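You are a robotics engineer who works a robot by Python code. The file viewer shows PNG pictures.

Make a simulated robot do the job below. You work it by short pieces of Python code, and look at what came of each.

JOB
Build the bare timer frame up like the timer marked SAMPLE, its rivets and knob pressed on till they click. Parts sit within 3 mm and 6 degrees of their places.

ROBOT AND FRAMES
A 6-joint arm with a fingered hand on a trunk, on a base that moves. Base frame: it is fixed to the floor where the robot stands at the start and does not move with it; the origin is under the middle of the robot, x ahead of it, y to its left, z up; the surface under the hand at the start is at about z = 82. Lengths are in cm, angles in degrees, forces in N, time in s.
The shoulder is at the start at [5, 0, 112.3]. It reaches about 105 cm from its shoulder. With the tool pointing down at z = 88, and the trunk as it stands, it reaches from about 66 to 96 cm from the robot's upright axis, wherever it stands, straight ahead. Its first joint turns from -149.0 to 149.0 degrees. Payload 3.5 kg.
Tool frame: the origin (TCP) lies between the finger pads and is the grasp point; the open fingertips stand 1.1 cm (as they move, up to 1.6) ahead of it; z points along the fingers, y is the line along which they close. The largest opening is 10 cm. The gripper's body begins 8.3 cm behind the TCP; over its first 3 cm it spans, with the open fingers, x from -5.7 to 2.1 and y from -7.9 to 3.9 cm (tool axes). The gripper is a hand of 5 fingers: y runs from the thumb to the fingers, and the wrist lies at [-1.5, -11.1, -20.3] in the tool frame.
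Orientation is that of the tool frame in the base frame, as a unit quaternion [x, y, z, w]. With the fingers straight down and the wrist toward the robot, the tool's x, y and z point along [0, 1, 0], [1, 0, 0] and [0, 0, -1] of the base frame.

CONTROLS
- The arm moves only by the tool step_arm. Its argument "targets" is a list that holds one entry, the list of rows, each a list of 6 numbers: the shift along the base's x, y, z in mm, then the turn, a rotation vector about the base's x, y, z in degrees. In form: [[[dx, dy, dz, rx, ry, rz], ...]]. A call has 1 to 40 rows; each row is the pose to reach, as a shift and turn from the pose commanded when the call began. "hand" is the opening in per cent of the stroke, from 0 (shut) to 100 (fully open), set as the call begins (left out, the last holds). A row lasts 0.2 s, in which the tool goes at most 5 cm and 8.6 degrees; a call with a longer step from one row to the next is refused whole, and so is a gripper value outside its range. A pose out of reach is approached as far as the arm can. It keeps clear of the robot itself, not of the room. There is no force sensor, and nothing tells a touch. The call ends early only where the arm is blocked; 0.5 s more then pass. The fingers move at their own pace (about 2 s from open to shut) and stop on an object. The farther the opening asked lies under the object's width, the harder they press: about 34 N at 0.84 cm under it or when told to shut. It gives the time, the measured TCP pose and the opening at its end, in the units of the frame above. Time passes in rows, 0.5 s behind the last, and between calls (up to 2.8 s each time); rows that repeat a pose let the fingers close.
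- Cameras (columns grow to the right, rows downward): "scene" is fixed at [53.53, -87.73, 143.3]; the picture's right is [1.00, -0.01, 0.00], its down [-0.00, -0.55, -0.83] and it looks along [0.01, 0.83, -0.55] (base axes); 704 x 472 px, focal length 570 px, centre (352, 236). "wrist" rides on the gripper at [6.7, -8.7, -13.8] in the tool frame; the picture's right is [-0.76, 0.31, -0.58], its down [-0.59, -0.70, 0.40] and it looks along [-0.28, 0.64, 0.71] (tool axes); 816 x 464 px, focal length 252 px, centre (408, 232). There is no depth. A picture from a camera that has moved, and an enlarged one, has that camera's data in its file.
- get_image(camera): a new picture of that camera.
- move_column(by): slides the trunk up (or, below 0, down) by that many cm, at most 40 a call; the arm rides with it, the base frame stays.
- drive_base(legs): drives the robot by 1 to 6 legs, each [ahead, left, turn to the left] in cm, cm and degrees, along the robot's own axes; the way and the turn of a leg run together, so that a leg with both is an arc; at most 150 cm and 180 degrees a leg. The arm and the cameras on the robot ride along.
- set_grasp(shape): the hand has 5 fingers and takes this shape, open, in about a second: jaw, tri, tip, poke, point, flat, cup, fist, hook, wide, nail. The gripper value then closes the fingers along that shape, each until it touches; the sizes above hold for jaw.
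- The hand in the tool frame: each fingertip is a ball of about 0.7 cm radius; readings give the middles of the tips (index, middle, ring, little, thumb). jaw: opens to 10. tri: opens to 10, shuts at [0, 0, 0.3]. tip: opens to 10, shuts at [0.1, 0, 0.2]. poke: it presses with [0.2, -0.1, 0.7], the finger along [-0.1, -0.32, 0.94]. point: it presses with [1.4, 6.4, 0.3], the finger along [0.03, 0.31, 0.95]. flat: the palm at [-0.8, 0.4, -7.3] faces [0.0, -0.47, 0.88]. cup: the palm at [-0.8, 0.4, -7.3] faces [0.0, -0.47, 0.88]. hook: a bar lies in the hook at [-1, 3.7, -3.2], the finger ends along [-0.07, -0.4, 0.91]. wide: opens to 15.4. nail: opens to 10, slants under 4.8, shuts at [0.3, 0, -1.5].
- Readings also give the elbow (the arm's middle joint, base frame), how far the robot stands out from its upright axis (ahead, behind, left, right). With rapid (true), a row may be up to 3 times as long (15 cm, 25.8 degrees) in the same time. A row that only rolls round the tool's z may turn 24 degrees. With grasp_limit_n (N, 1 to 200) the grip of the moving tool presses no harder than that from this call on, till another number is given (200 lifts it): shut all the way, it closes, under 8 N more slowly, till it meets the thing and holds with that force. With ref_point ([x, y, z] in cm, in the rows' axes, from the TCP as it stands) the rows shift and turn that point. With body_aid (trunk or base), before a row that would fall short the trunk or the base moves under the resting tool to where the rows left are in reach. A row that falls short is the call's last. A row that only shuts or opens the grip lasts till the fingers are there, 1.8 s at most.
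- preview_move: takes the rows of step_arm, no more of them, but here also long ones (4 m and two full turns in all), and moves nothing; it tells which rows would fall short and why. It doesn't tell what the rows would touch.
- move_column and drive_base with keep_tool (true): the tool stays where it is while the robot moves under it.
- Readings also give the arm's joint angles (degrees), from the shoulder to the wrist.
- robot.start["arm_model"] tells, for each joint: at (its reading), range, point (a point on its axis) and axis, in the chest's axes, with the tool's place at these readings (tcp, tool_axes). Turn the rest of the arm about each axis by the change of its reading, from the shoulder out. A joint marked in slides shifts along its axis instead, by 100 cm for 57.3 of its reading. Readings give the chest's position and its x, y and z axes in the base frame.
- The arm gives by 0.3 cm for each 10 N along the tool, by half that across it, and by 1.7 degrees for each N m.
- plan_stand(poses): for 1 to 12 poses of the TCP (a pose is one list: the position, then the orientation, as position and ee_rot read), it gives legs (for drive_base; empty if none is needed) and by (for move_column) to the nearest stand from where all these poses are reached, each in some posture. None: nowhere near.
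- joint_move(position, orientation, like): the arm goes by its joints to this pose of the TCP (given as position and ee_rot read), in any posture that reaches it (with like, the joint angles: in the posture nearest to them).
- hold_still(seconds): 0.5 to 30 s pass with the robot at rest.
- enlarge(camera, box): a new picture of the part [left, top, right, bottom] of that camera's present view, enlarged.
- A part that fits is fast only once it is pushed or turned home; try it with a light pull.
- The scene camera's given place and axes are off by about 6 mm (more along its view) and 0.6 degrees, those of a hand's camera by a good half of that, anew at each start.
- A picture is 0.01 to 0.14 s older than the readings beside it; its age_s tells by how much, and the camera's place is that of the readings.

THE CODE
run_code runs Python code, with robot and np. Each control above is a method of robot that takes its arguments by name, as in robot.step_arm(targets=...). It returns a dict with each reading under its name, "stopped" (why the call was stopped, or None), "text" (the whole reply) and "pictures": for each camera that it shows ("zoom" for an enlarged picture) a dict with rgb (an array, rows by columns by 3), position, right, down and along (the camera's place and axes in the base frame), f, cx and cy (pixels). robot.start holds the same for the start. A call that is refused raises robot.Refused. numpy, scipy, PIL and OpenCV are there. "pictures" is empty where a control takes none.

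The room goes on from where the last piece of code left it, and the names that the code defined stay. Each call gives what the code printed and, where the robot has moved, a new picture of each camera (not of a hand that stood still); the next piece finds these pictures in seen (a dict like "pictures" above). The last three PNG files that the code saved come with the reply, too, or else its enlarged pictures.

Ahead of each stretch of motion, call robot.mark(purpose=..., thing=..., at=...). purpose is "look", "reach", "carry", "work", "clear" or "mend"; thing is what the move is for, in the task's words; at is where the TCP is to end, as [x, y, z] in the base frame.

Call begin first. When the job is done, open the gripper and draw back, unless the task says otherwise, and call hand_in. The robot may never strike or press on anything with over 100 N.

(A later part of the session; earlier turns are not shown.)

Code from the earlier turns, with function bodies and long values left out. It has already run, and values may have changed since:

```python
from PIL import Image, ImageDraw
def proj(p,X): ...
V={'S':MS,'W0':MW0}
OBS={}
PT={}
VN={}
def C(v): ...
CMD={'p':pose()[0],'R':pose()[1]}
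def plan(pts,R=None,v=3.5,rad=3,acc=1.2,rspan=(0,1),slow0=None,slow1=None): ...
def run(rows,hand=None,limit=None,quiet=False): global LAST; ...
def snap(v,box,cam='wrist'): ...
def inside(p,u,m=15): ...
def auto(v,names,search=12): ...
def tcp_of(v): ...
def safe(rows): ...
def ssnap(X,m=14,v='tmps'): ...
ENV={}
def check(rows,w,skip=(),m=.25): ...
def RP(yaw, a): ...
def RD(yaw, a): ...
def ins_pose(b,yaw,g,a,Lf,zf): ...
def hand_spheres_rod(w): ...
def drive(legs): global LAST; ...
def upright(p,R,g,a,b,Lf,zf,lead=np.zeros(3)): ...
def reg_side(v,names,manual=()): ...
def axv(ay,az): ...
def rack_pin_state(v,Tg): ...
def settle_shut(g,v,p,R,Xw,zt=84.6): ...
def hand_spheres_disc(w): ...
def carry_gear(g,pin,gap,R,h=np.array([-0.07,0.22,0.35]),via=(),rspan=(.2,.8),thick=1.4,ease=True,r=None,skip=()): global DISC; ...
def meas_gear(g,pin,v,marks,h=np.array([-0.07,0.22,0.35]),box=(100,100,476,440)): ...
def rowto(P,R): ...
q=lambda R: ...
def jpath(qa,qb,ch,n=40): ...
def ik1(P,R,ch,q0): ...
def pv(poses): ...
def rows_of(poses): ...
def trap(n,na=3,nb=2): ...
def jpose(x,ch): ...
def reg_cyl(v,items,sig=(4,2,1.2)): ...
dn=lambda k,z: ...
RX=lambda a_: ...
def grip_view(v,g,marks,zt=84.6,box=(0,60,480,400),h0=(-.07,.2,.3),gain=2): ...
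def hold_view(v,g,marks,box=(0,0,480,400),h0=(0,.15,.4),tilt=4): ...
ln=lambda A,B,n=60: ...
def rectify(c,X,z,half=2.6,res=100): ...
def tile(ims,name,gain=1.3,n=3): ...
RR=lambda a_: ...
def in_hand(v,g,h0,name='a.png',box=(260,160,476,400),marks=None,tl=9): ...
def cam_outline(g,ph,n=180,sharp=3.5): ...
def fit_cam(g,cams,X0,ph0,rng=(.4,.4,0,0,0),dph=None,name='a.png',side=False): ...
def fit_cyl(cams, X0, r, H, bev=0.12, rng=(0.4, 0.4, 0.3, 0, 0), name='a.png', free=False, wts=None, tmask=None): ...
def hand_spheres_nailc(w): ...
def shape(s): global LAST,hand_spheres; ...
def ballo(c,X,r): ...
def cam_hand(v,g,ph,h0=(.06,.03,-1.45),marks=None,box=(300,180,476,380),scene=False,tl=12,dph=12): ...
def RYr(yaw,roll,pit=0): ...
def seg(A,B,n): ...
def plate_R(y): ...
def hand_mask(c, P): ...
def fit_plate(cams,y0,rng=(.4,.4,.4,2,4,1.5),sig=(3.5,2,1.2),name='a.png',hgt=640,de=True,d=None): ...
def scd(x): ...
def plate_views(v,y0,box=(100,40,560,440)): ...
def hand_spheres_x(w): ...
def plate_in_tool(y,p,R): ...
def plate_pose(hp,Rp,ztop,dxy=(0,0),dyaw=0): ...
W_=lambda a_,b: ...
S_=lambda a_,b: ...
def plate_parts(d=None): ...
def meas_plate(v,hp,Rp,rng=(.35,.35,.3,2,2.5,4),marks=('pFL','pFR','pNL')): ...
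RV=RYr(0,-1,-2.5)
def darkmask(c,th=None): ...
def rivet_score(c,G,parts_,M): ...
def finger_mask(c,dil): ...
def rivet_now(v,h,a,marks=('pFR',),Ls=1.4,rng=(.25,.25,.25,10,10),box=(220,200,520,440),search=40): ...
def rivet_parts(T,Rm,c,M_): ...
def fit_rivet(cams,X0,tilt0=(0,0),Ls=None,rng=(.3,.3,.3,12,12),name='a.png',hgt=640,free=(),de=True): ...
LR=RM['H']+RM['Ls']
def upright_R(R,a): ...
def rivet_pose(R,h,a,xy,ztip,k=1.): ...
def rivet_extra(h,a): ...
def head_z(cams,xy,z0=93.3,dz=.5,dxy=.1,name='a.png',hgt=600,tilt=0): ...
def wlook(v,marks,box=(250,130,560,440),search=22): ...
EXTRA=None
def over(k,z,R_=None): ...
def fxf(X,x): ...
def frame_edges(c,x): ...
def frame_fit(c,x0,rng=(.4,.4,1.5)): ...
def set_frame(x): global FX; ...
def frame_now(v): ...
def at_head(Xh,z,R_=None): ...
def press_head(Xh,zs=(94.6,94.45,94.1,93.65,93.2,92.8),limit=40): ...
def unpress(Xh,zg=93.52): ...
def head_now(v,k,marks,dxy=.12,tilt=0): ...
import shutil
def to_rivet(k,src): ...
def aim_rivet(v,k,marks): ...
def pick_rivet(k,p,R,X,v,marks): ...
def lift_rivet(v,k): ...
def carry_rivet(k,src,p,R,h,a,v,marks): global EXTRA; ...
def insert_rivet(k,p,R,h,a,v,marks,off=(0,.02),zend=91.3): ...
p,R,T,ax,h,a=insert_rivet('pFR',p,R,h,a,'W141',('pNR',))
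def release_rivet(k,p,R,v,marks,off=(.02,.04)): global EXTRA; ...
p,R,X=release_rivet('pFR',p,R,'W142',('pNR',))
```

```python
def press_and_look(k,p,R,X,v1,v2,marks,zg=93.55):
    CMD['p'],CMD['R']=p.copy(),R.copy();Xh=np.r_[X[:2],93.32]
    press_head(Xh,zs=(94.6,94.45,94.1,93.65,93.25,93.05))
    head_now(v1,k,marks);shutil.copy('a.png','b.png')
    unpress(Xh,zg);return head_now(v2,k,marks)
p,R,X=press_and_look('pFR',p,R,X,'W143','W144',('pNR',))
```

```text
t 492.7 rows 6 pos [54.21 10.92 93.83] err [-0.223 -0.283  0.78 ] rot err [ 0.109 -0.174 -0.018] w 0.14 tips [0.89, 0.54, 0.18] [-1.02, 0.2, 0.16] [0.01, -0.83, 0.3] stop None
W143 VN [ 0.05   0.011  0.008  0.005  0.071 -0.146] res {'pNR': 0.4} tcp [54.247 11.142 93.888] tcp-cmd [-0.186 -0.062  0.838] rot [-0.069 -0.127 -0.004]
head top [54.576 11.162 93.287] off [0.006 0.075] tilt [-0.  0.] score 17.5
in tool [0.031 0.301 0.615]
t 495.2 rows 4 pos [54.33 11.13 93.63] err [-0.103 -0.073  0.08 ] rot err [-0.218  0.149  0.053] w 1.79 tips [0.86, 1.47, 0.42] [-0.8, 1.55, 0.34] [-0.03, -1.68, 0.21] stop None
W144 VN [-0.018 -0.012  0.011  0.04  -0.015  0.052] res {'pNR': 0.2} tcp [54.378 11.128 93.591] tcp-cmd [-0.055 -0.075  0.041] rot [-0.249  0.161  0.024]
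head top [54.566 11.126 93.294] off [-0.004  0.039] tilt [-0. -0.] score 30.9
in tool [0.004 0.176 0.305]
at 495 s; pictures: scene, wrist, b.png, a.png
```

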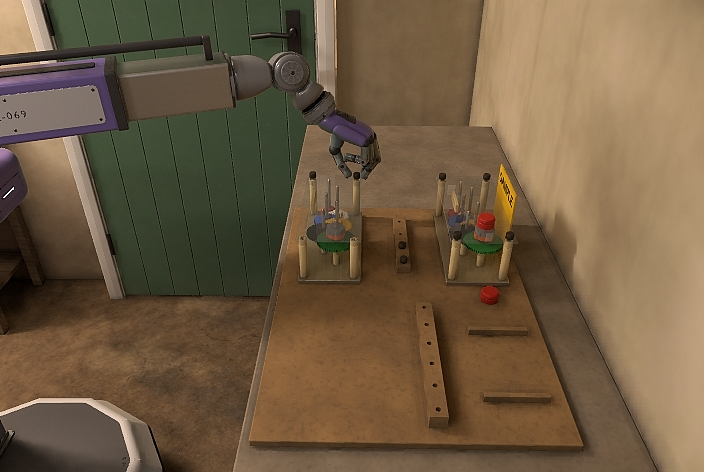

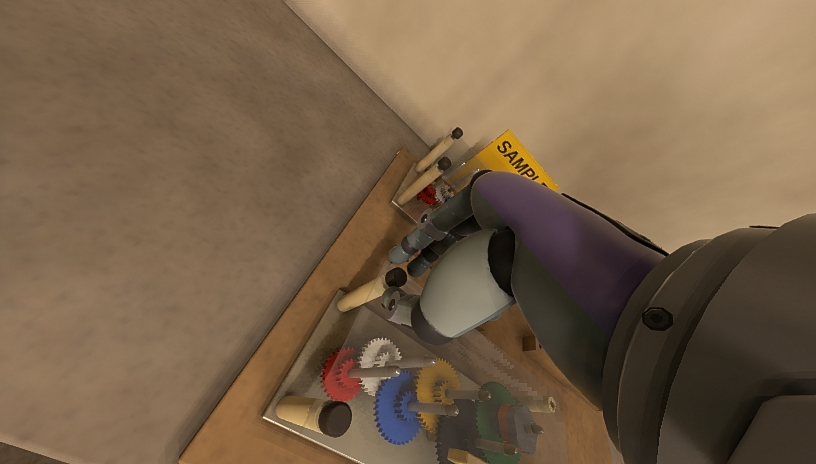

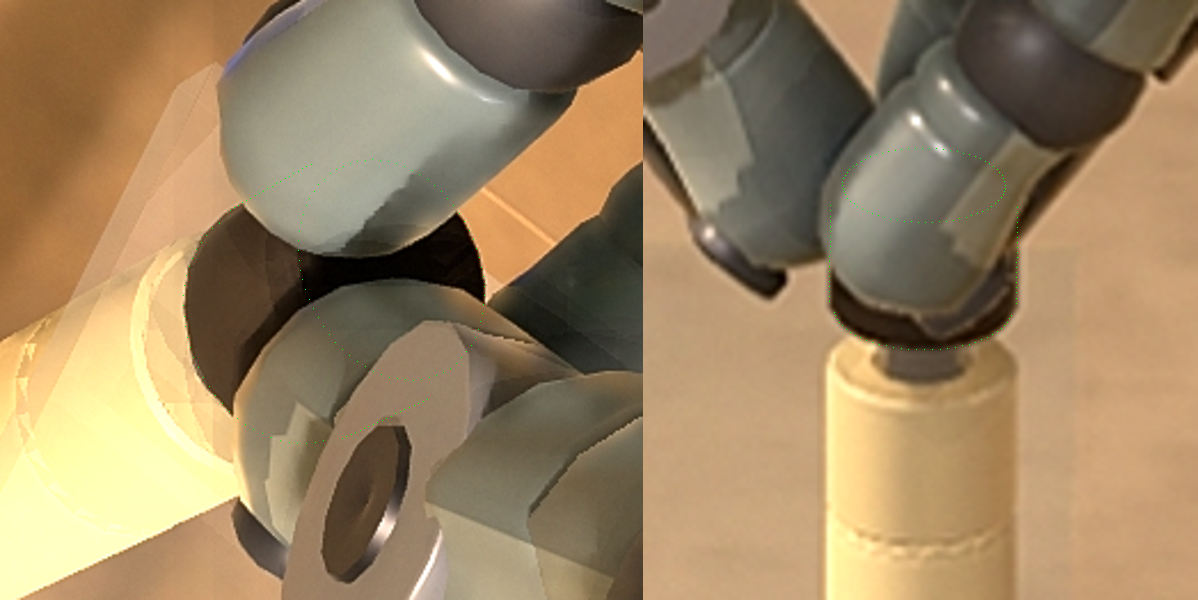

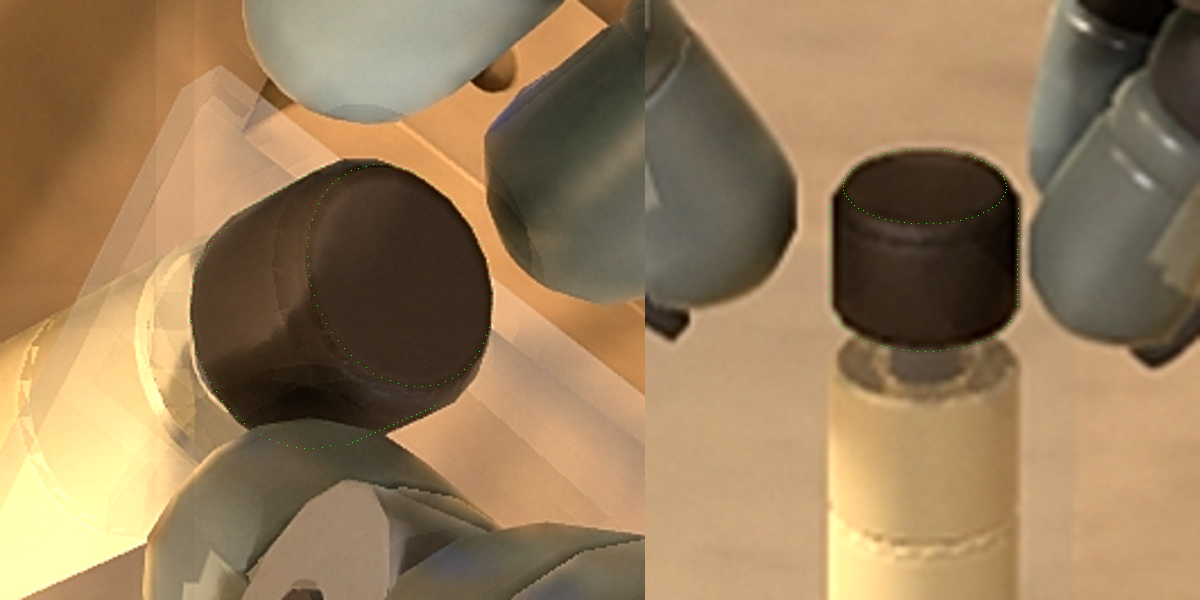

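```python
def pull_head(k,p,R,X,v,marks):
    d=R@(R.T@(X-p)-np.array([-.05,.12,.2]))*10;d[2]=max(d[2],-1.2)
    robot.mark(purpose='work',thing='rivet',at=(CMD['p']+[0,0,.1]).round(2).tolist())
    run([np.r_[d,0,0,0]]*5+[np.r_[d+[0,0,1],0,0,0],np.r_[d+[0,0,2],0,0,0]],hand=7,limit=2.5)
    return head_now(v,k,marks)
p,R,X=pull_head('pFR',p,R,X,'W145',('pNR',))
```

```text
t 496.8 rows 7 pos [54.49 11.11 93.66] err [-0.003 -0.145  0.013] rot err [-0.219  0.151  0.134] w 1.46 tips [0.75, 1.32, 0.23] [-0.81, 1.05, 0.25] [-0.02, -1.29, 0.15] stop None
W145 VN [ 0.039  0.013 -0.003 -0.023  0.047 -0.111] res {'pNR': 0.4} tcp [54.469 11.052 93.594] tcp-cmd [-0.024 -0.203 -0.053] rot [-0.139  0.164  0.06 ]
head top [54.562 11.044 93.332] off [-0.008 -0.042] tilt [0. 0.] score 21.8
in tool [-0.003  0.083  0.266]
at 503 s; pictures: scene, wrist, a.png
```

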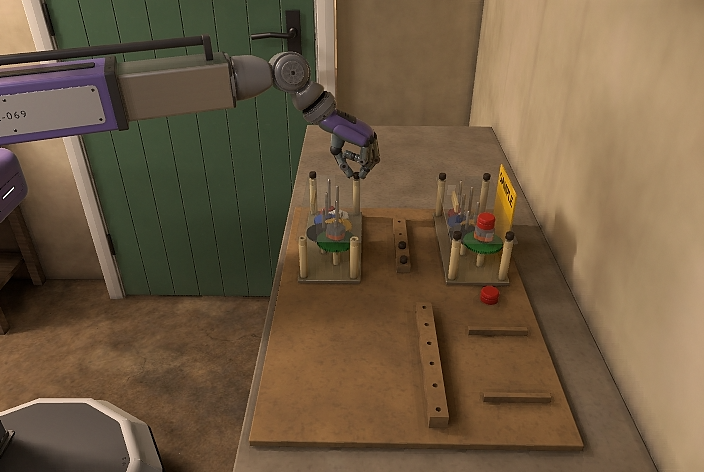

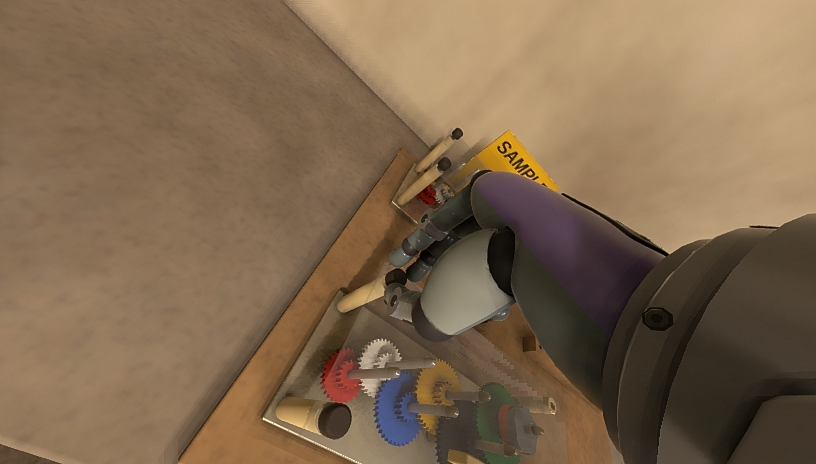

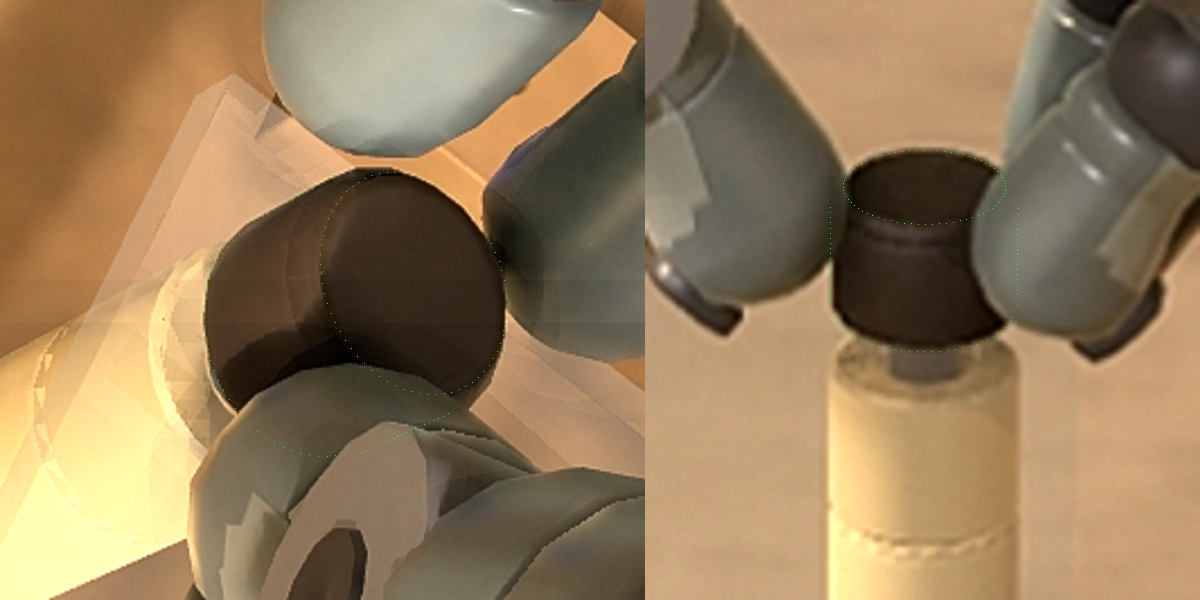

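```python
r=robot.get_image(camera='wrist');print({k:r[k] for k in r if k in('time_s','grip_width','fingertips','position')})
p,R,X=head_now('W146','pFR',('pNR',))
```

```text
{}
W146 VN [ 0.029  0.011 -0.004 -0.023  0.034 -0.079] res {'pNR': 0.3} tcp [54.471 11.037 93.628] tcp-cmd [-0.023 -0.218 -0.019] rot [-0.147  0.16   0.063]
head top [54.571 11.022 93.346] off [ 0.001 -0.065] tilt [ 0. -0.] score 22.4
in tool [-0.009  0.089  0.286]
at 513 s; pictures: a.png
```

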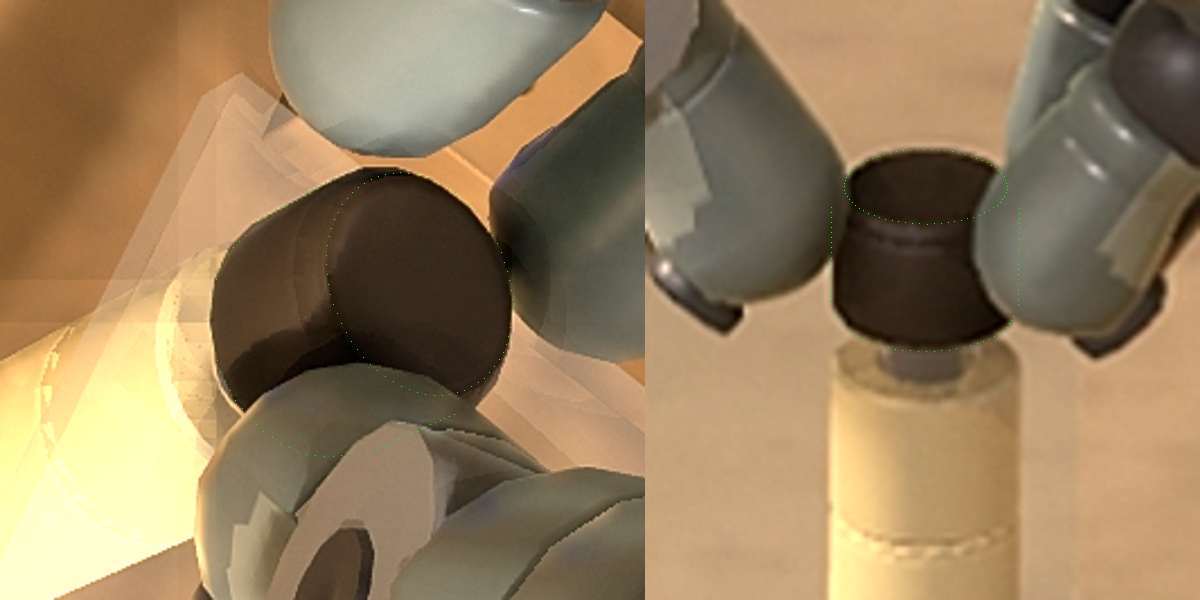

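```python
run([[0,0,-.8,0,0,0]]*2+[[0,0,.4,0,0,0],[0,0,1.6,0,0,0]],hand=5,limit=3)
def head_scene(v,k,off=(0,.04)):
    cs=ssnap(np.array([PT[k]+[0,0,2],PT[k]-[0,0,1]]),m=16,v=v);return head_z([cs],PT[k][:2]+off,dxy=0.0,name='a.png')
head_scene('S147','pFR');head_z([C('S144')],PT['pFR'][:2]+[0,.04],dxy=0,name='b.png')
```

```text
t 516.2 rows 4 pos [54.46 11.14 93.8 ] err [-0.033 -0.115 -0.007] rot err [-0.215  0.15  -0.028] w 1.4 tips [0.8, 1.2, 0.28] [-0.81, 1.05, 0.25] [0.03, -1.19, 0.22] stop None
head top [54.57  11.127 93.302] off [ 0. -0.] tilt [-0. -0.] score 11.9
head top [54.57  11.127 93.304] off [-0.  0.] tilt [-0.  0.] score 19.6
at 516 s; pictures: scene, wrist, a.png, b.png
```

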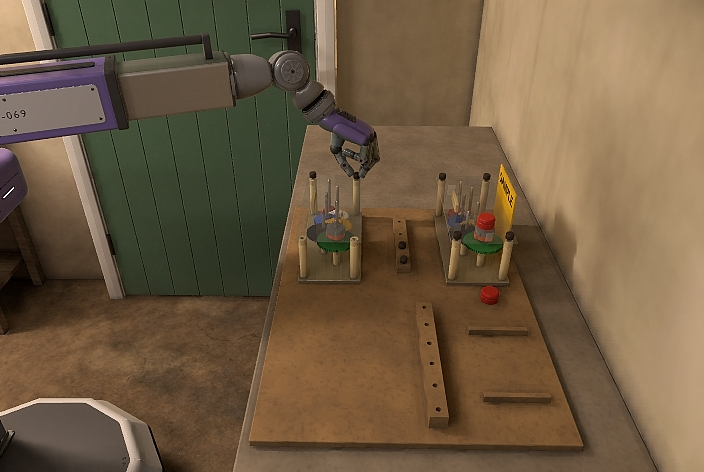

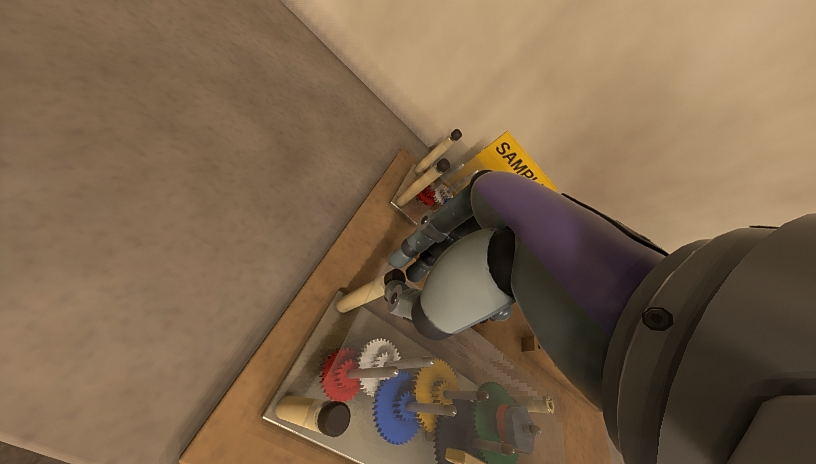

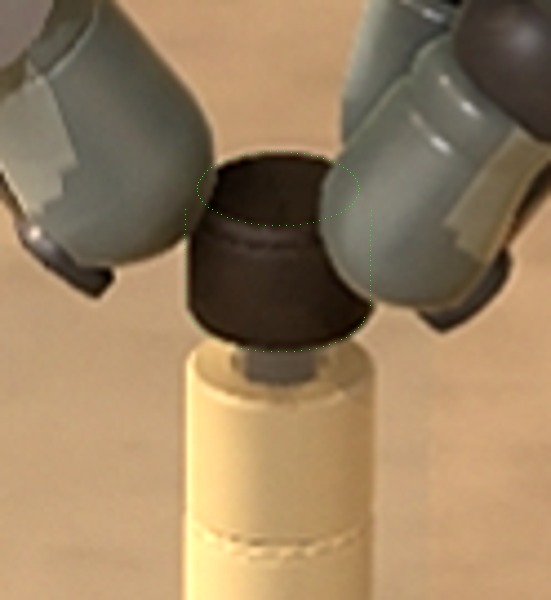

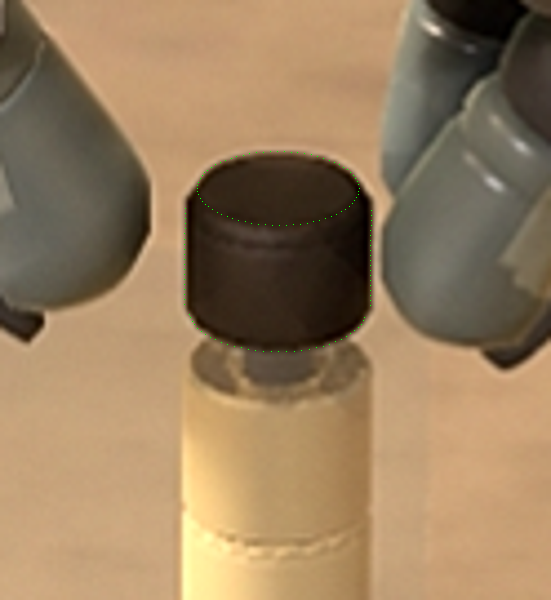

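```python
ENV['rFR']=('c',np.r_[PT['pFR'][:2],93.35],.7,92.2)
to_rivet('v2','pFR')
def aim_rivet(v,k):
    snap(v,[300,200,476,380]);p,R=tcp_of(v);cs=ssnap(np.array([PT[k]]),m=20,v='S'+v[1:])
    X=head_z([cs],PT[k][:2]+[.04,.07],z0=85.82,dz=.001,dxy=.25,name='b.png')
    Xw=head_z([C(v)],X,z0=X[2],dz=.001,dxy=.4,name='a.png')
    h=R.T@(Xw-p);print('in tool',h,'pose reading off by',Xw-X);return X-R@h,R,X
p,R,X=aim_rivet('W148','v2')
```

```text
clearance (0.83, 'plate', 'thumb', [62.7, -2.0, 87.7])
t 520.7 rows 10 pos [62.59 -2.25 87.69] err [-0.096 -0.217 -0.01 ] rot err [-0.215  0.15  -0.028] w 2.21 tips [0.92, 1.94, 0.36] [-0.85, 1.93, 0.37] [-0.06, -2.01, 0.24] stop None
head top [62.741 -2.133 85.82 ] off [-0.015 -0.04 ] tilt [ 0. -0.] score 15.1
head top [62.727 -2.2   85.821] off [-0.014 -0.067] tilt [0. 0.] score 7.6
in tool [0.097 0.029 1.879] pose reading off by [-0.014 -0.067  0.001]
at 521 s; pictures: scene, wrist, b.png, a.png
```

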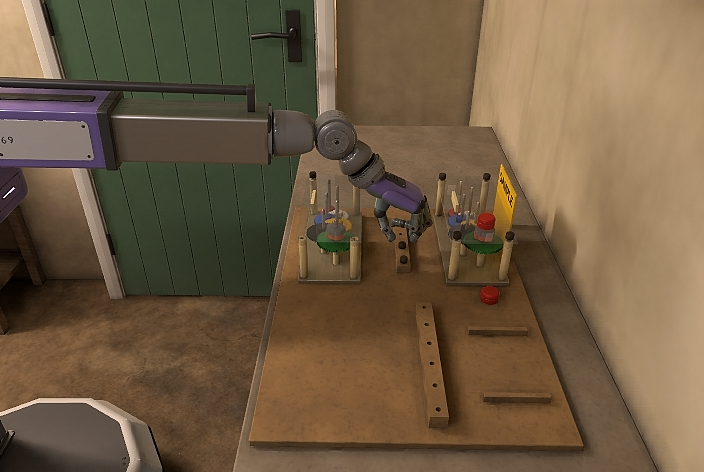

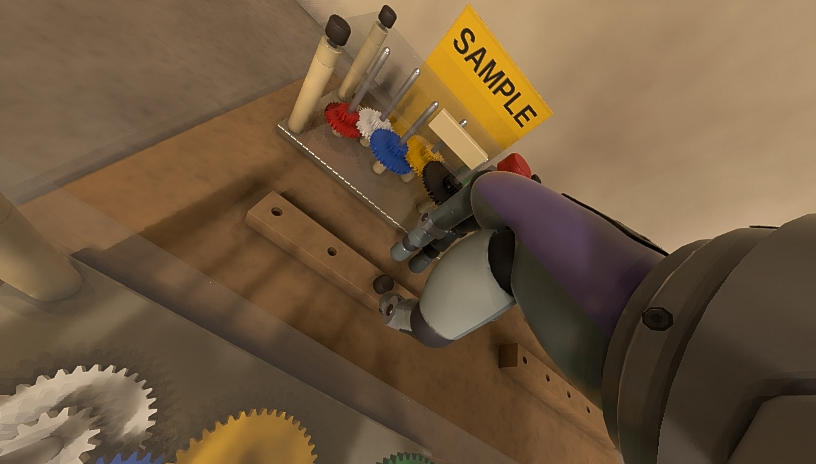

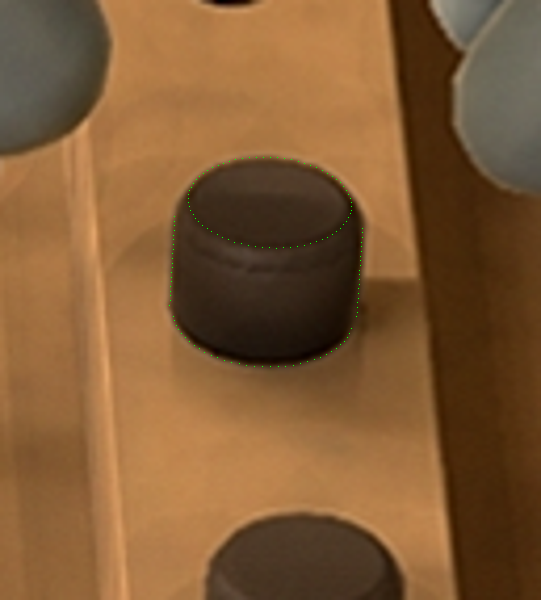

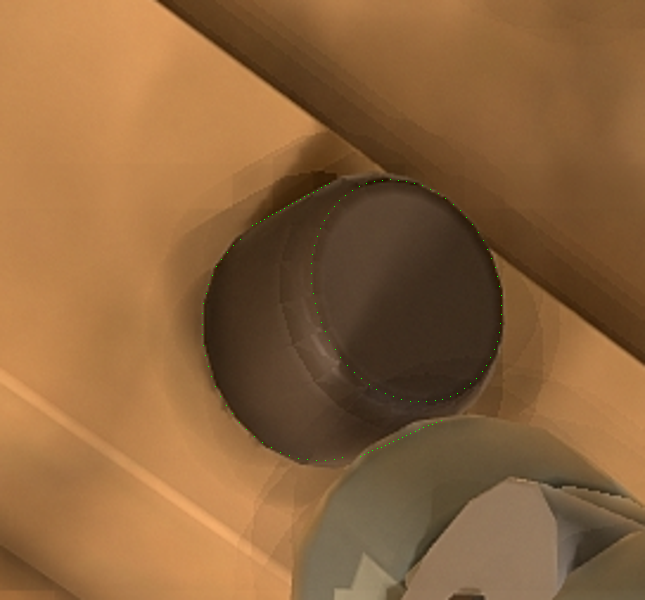

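```python
p,R,X,h=pick_rivet('v2',p,R,X,'W149',())
```

```text
clearance (0.77, 'plate', 'thumb', [62.6, -2.2, 87.0])
t 523.6 rows 2 pos [62.59 -2.12 85.79] err [ 0.051 -0.018 -0.081] rot err [ 0.26  -0.332  0.473] w 1.33 tips [0.83, 1.11, 0.29] [-0.88, 1.15, 0.38] [0.01, -1.11, 0.19] stop None
head top [62.788 -2.289 85.912] off [ 0.046 -0.156] tilt [ 3.375 -3.675] score 11.5
in tool [-0.228  0.185  0.073]
at 524 s; pictures: scene, wrist, b.png
```

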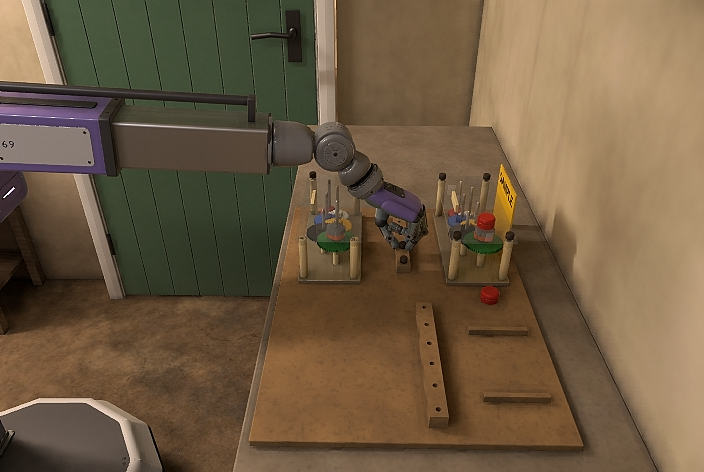

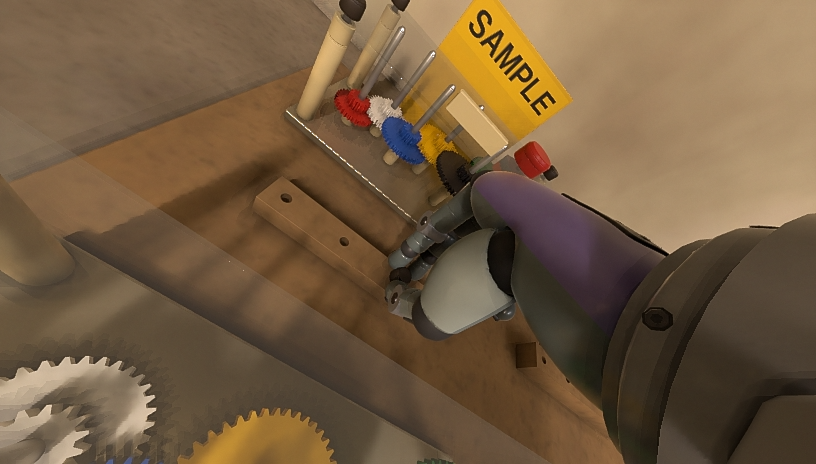

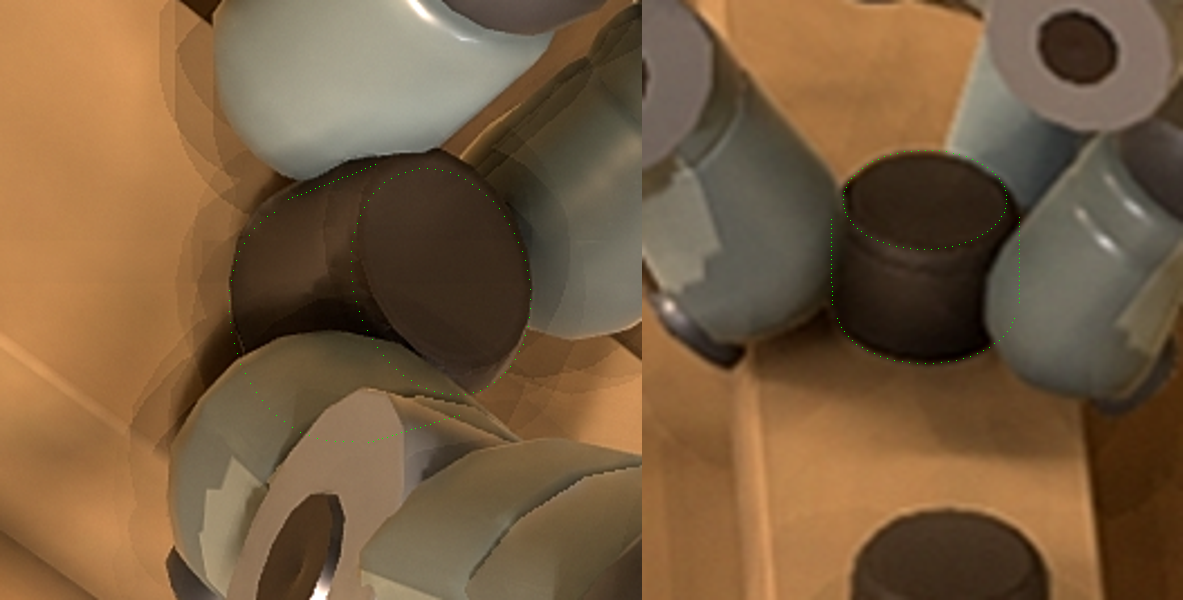

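```python
robot.mark(purpose='carry',thing='rivet',at=np.r_[PT['pNL'][:2],93.9].round(1).tolist())
run([[0,-1.2,.5,0,0,0],[.3,-1.5,4,0,0,0],[.3,-1.5,10,0,0,0],[.3,-1.5,16,0,0,0],[.3,-1.5,21,0,0,0]])
p,R,T,ax,h,a=rivet_now('W150',np.array([-.05,.28,.12]),np.array([-.03,.11,-.994]),marks=(),box=(300,200,476,380),rng=(.3,.25,.3,12,10))
```

```text
t 525.1 rows 5 pos [62.54 -2.31 87.82] err [-0.029 -0.058 -0.151] rot err [ 0.26  -0.332  0.473] w 1.05 tips [0.83, 1.11, 0.29] [-0.84, 1.06, 0.29] [0.01, -1.11, 0.19] stop None
rivet top [62.933 -2.326 87.918] tilt [1.513 5.365] tip [62.706 -2.262 85.5  ] score 29.98 {}
in tool [-0.164  0.342 -0.013] [-0.042  0.142 -0.989]
at 525 s; pictures: scene, wrist, a.png
```

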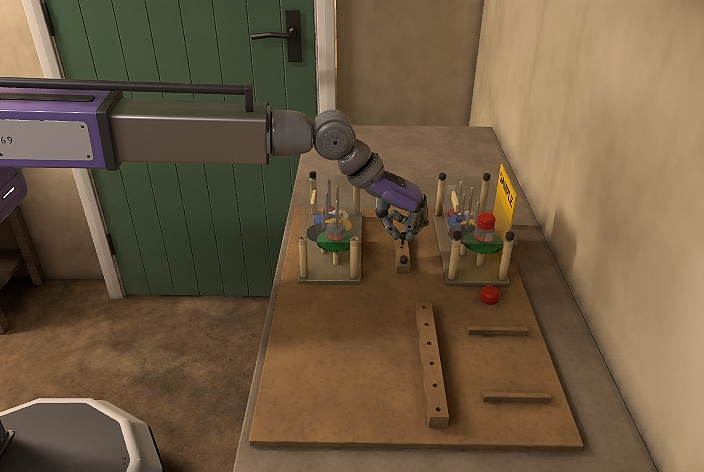

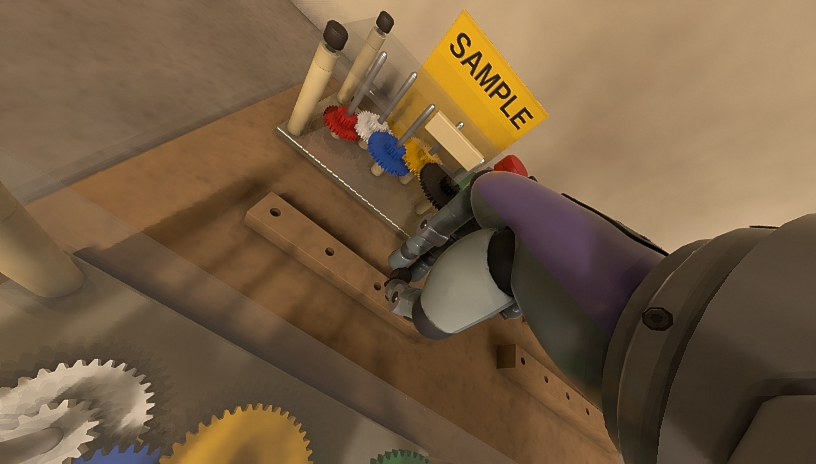

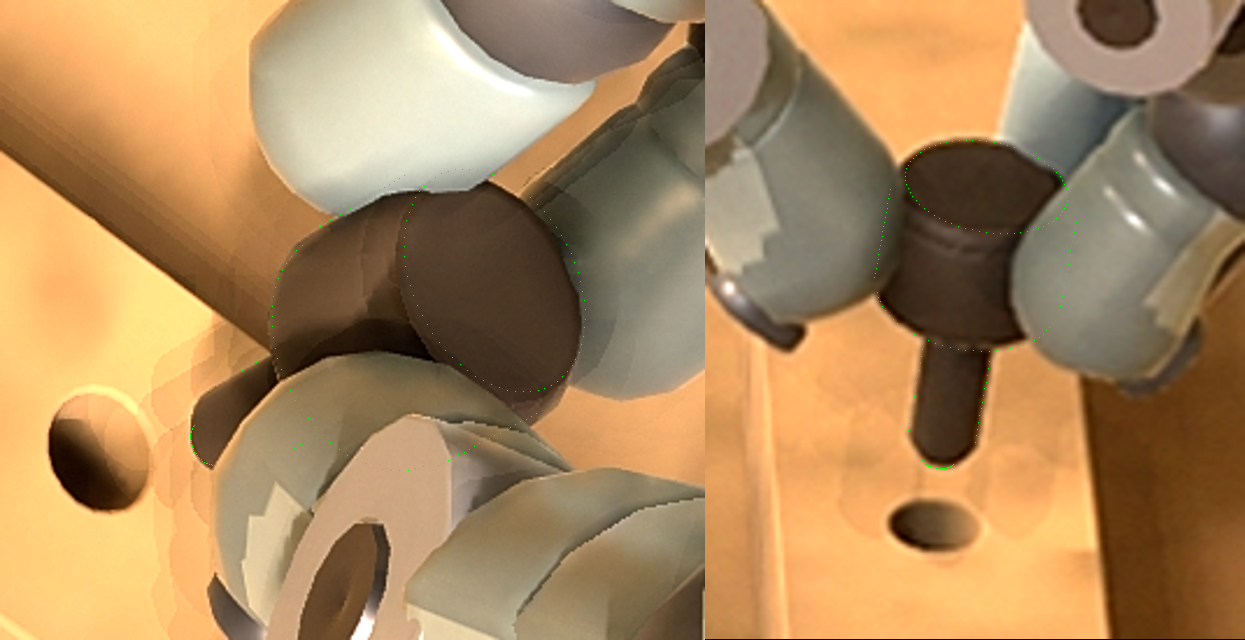

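```python
HOFF={'pFL':(.04,.045),'pFR':(0,.04),'pNL':(.02,.03),'pNR':(.02,.03)}
_auto0=auto
def auto(v,names,search=12):
    it=_auto0(v,[n for n in names if not n.startswith('r')],search=search)
    for n in names:
        if n in('rFL','rFR','rNL','rNR'):
            k='p'+n[1:];PT[n]=np.r_[PT[k][:2]+HOFF[k],93.31];c=C(v)
            if inside(V[v],proj(c,PT[n])):
                import io,contextlib
                with contextlib.redirect_stdout(io.StringIO()): Xw=head_z([c],PT[n],z0=93.31,dz=.001,dxy=.45,name='tmp.bmp')
                OBS[v,n]=proj(c,Xw)
    return it
def carry_rivet(k,src,p,R,h,a,v,marks,box):
    global EXTRA
    EXTRA=rivet_extra(h,a);ENV.pop(src,None)
    Pt,Rt=rivet_pose(R,h,a,PT[k][:2]+[.0,.02],92.66)
    P0=CMD['p'];d=(Pt-P0)[:2];d/=np.linalg.norm(d)
    rows=plan([[P0[0]-.2,P0[1],96.8],np.r_[Pt[:2]-d*1.5,96.8],Pt+[0,0,.9],Pt],Rt,v=2.6,rad=3,acc=.8,rspan=(.3,.9),slow1=(1,.6))
    check(rows,1.2,m=.3);safe(rows);run(rows)
    frame_now('S'+v[1:]+'f')
    p,R,T,ax,h,a=rivet_now(v,h,a,marks=marks,box=box,search=22,rng=(.25,.25,.25,6,6))
    print('tip off',T-ax*LR-PT[k]);return p,R,T,ax,h,a
h=np.array([-.1,.33,.05]);a=np.array([-.04,.14,-.989])
p,R,T,ax,h,a=carry_rivet('pNL','v2',p,R,h,a,'W151',('pNL','pNR','rFR','rFL'),(100,60,500,400))
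```

```text
clearance (0.4, 'plate', 'part', [44.9, -9.5, 95.1])
t 528.7 rows 15 pos [44.95 -9.61 95.14] err [ 0.05  -0.128  0.062] rot err [ 0.226 -0.128  0.172] w 1.1 tips [0.92, 1.05, 0.34] [-0.94, 0.97, 0.33] [-0.03, -1.0, 0.16] stop None
frame [ 0.126  0.033 -0.549]
W151 VN [-0.012 -0.015  0.005 -0.008 -0.04   0.071] res {'pNL': 0.5, 'pNR': 0.7} tcp [44.904 -9.533 95.112] tcp-cmd [ 0.004 -0.051  0.034] rot [0.148 0.09  0.036]
rivet top [45.231 -9.691 95.185] tilt [ 0.274 -2.079] tip [45.319 -9.679 92.756] score 34.4 {}
in tool [-0.163  0.332 -0.021] [-0.042  0.102 -0.994]
tip off [ 0.079 -0.086  0.895]
at 529 s; pictures: scene, wrist, a.png
```

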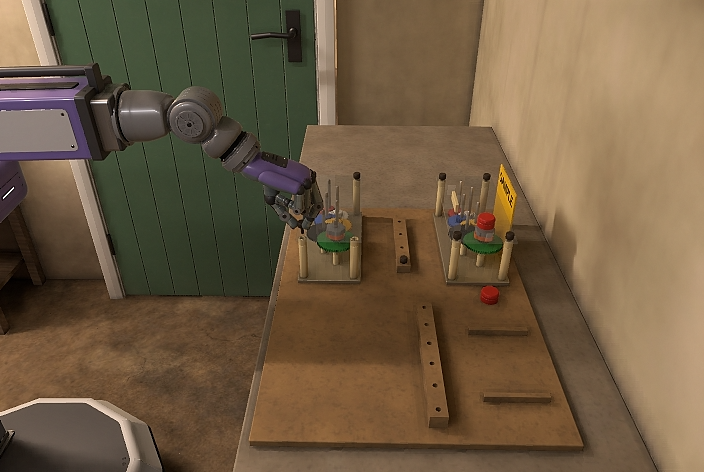

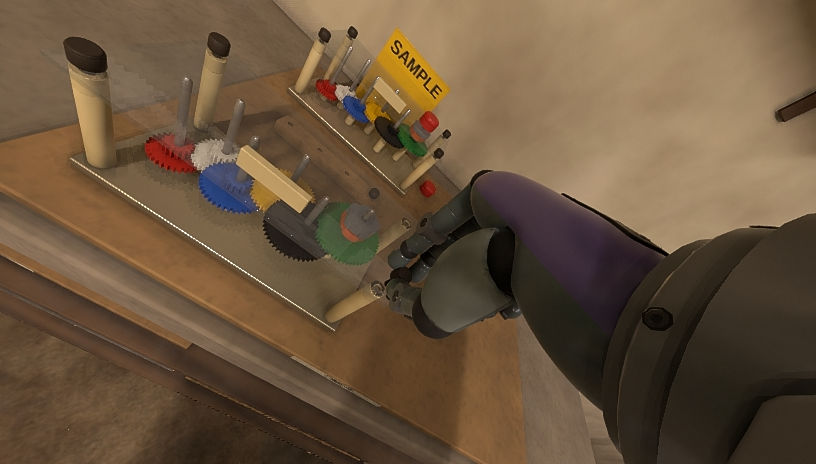

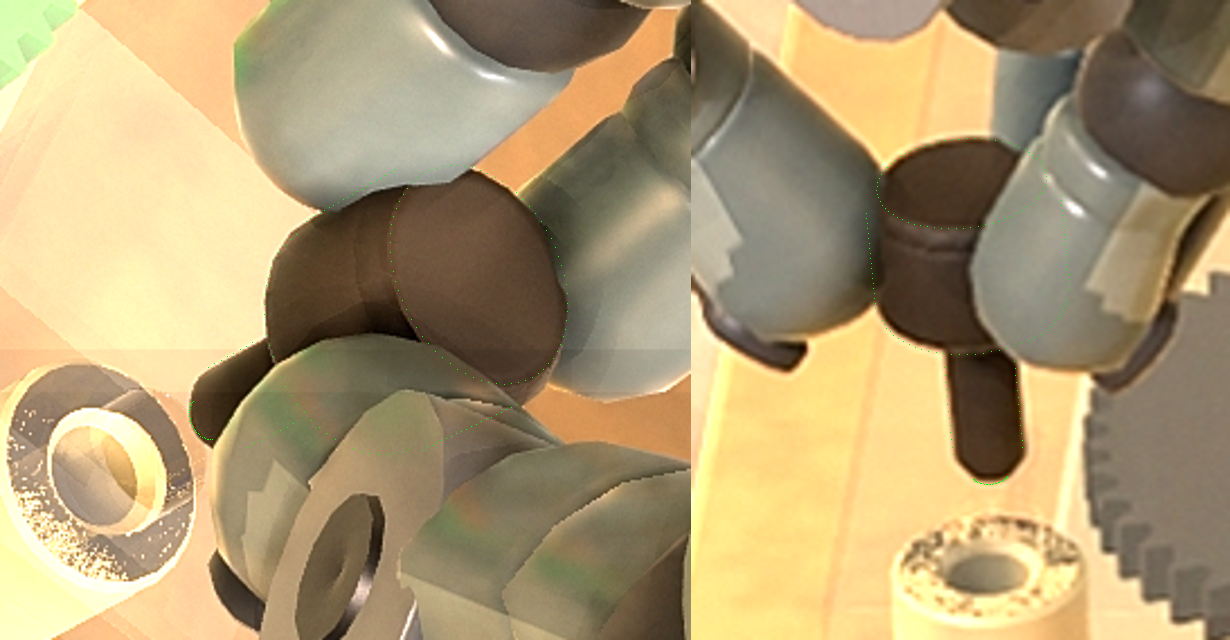

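```python
def insert_rivet(k,p,R,h,a,v,marks,box,off=(0,.02),zend=91.3):
    CMD['p'],CMD['R']=p.copy(),R.copy();xy=PT[k][:2]+off
    rows=rows_of([rivet_pose(R,h,a,xy,z,.6) for z in(92.55,92.28,91.95,91.6,zend)]);safe(rows);run(rows)
    p,R,T,ax,h,a=rivet_now(v,h,a,marks=marks,box=box,search=22,rng=(.15,.15,.3,3,3))
    print('tip off',T-ax*LR-PT[k]);return p,R,T,ax,h,a
p,R,T,ax,h,a=insert_rivet('pNL',p,R,h,a,'W152',('pNR',),(330,190,476,350),zend=91.35)
```

```text
t 530.0 rows 5 pos [45.01 -9.45 93.63] err [ 0.133 -0.03  -0.074] rot err [ 0.081 -0.486  0.106] w 0.83 tips [0.76, 1.08, 0.37] [-0.91, 1.02, 0.41] [-0.03, -1.0, 0.16] stop None
W152 VN [ 0.007 -0.002  0.01   0.014  0.044 -0.003] res {'pNR': 0.2} tcp [45.008 -9.42  93.618] tcp-cmd [ 0.132  0.001 -0.086] rot [ 0.209 -0.172 -0.057]
rivet top [45.19  -9.594 93.759] tilt [ 4.064 -2.854] tip [45.311 -9.422 91.338] score 18.37 {}
in tool [-0.181  0.195 -0.112] [-0.107  0.069 -0.992]
tip off [ 0.07   0.171 -0.523]
at 530 s; pictures: scene, wrist, a.png
```

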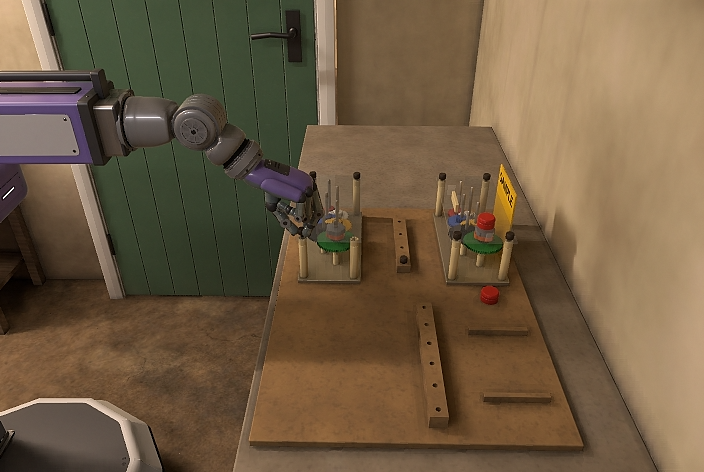

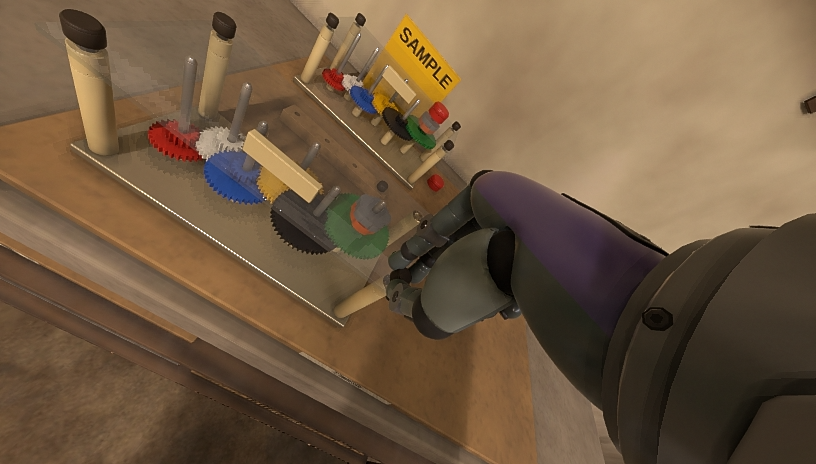

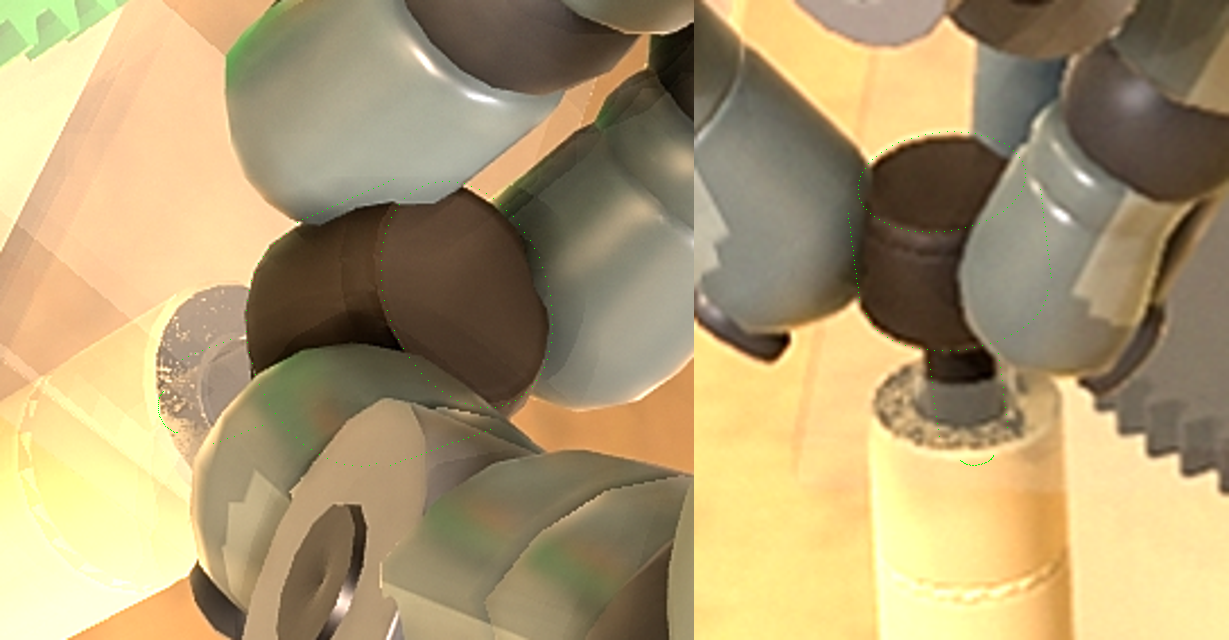

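```python
def head_now(v,k,marks,dxy=.12,tilt=0):
    cs=ssnap(np.array([PT[k]+[0,0,2],PT[k]-[0,0,1]]),m=14,v='S'+v[1:])
    snap(v,[335,215,470,345]);VN.pop(v,None);p,R=tcp_of(v)
    X=head_z([cs],PT[k][:2]+HOFF[k],dxy=0,name='a.png')
    Xw=head_z([C(v)],X,z0=X[2],dz=.001,dxy=.4,name='c.png');h=R.T@(Xw-p);print('in tool',h,'pose reading off by',Xw-X)
    I1,I2=Image.open('a.png'),Image.open('c.png');I=Image.new('RGB',(I1.width+I2.width,600));I.paste(I2,(0,0));I.paste(I1,(I2.width,0));I.save('a.png');import os;os.remove('c.png')
    return X-R@h,R,X
p,R,X=release_rivet('pNL',p,R,'W153',())
```

```text
t 532.2 rows 4 pos [45.1  -9.52 94.7 ] err [-0.027 -0.002  0.1  ] rot err [-0.148 -0.087  0.624] w 1.74 tips [0.92, 1.45, 0.39] [-0.84, 1.66, 0.36] [-0.06, -1.66, 0.26] stop None
head top [45.26  -9.563 93.44 ] off [-0.  0.] tilt [0. 0.] score 18.6
head top [45.267 -9.588 93.44 ] off [ 0.007 -0.024] tilt [-0.  0.] score 9.8
in tool [-0.076  0.197  1.25 ] pose reading off by [ 0.007 -0.024  0.   ]
at 532 s; pictures: scene, wrist, a.png
```

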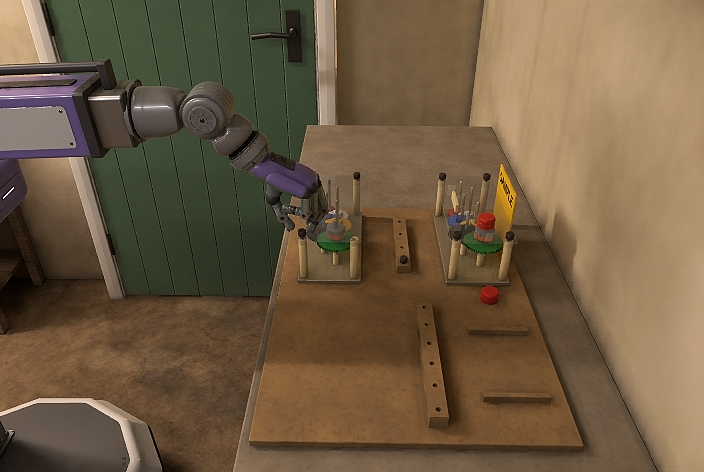

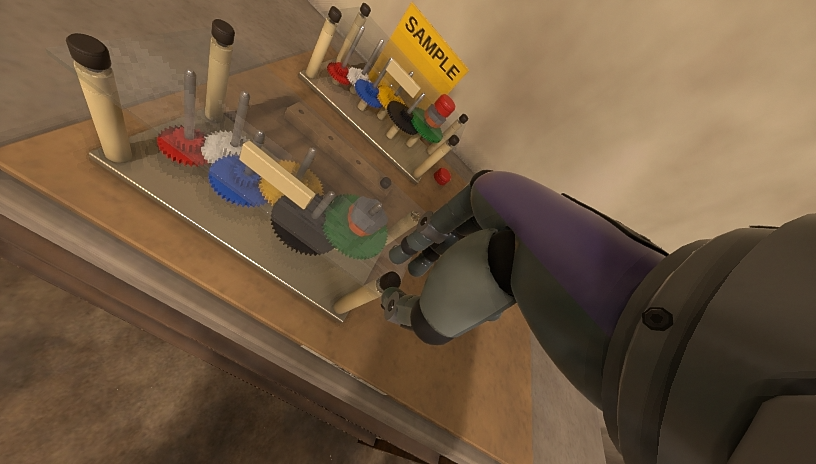

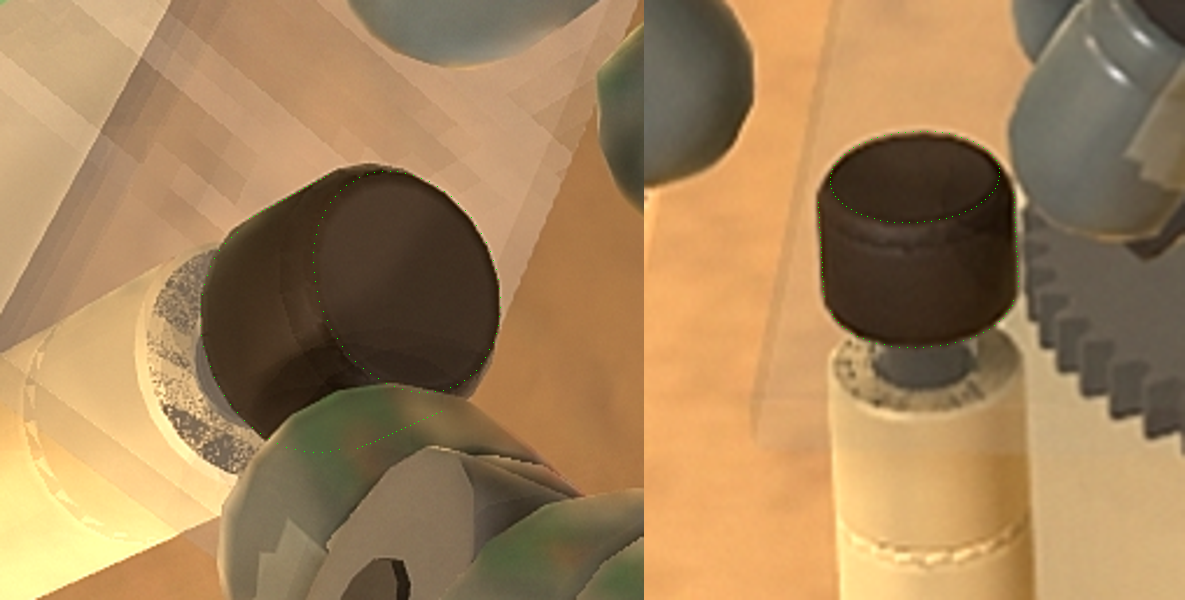

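```python
def unpress(Xh,zg=93.52):
    run(rows_of([(np.r_[CMD['p'][:2],z],RV) for z in(93.5,94.05)]),quiet=True)
    rows=rows_of([(at_head(Xh,z),RV) for z in(94.05,93.95,93.7,zg)]);safe(rows);run(rows,hand=15,limit=8)
def press_and_look(k,p,R,X,v2,zg=93.5):
    CMD['p'],CMD['R']=p.copy(),R.copy();Xh=np.r_[X[:2],93.32]
    press_head(Xh,zs=(94.6,94.45,94.1,93.65,93.25,93.0))
    unpress(Xh,zg);return head_now(v2,k,())
p,R,X=press_and_look('pNL',p,R,X,'W154',zg=93.48)
```

```text
t 533.7 rows 6 pos [45.05 -9.61 93.74] err [-0.077 -0.082  0.74 ] rot err [ 0.276 -0.502 -0.255] w 0.31 tips [0.9, 0.61, 0.29] [-0.91, 0.5, 0.33] [-0.01, -0.89, 0.24] stop None
t 536.1 rows 4 pos [45.05 -9.55 93.4 ] err [-0.077 -0.022 -0.08 ] rot err [ 0.437 -0.175 -0.173] w 1.65 tips [0.81, 1.42, 0.3] [-0.95, 1.44, 0.4] [0.02, -1.44, 0.27] stop None
head top [45.26  -9.563 93.324] off [ 0. -0.] tilt [ 0. -0.] score 14.3
head top [45.208 -9.625 93.325] off [-0.052 -0.062] tilt [ 0. -0.] score 10.6
in tool [0.016 0.123 0.114] pose reading off by [-0.052 -0.062  0.001]
at 536 s; pictures: scene, wrist, a.png
```

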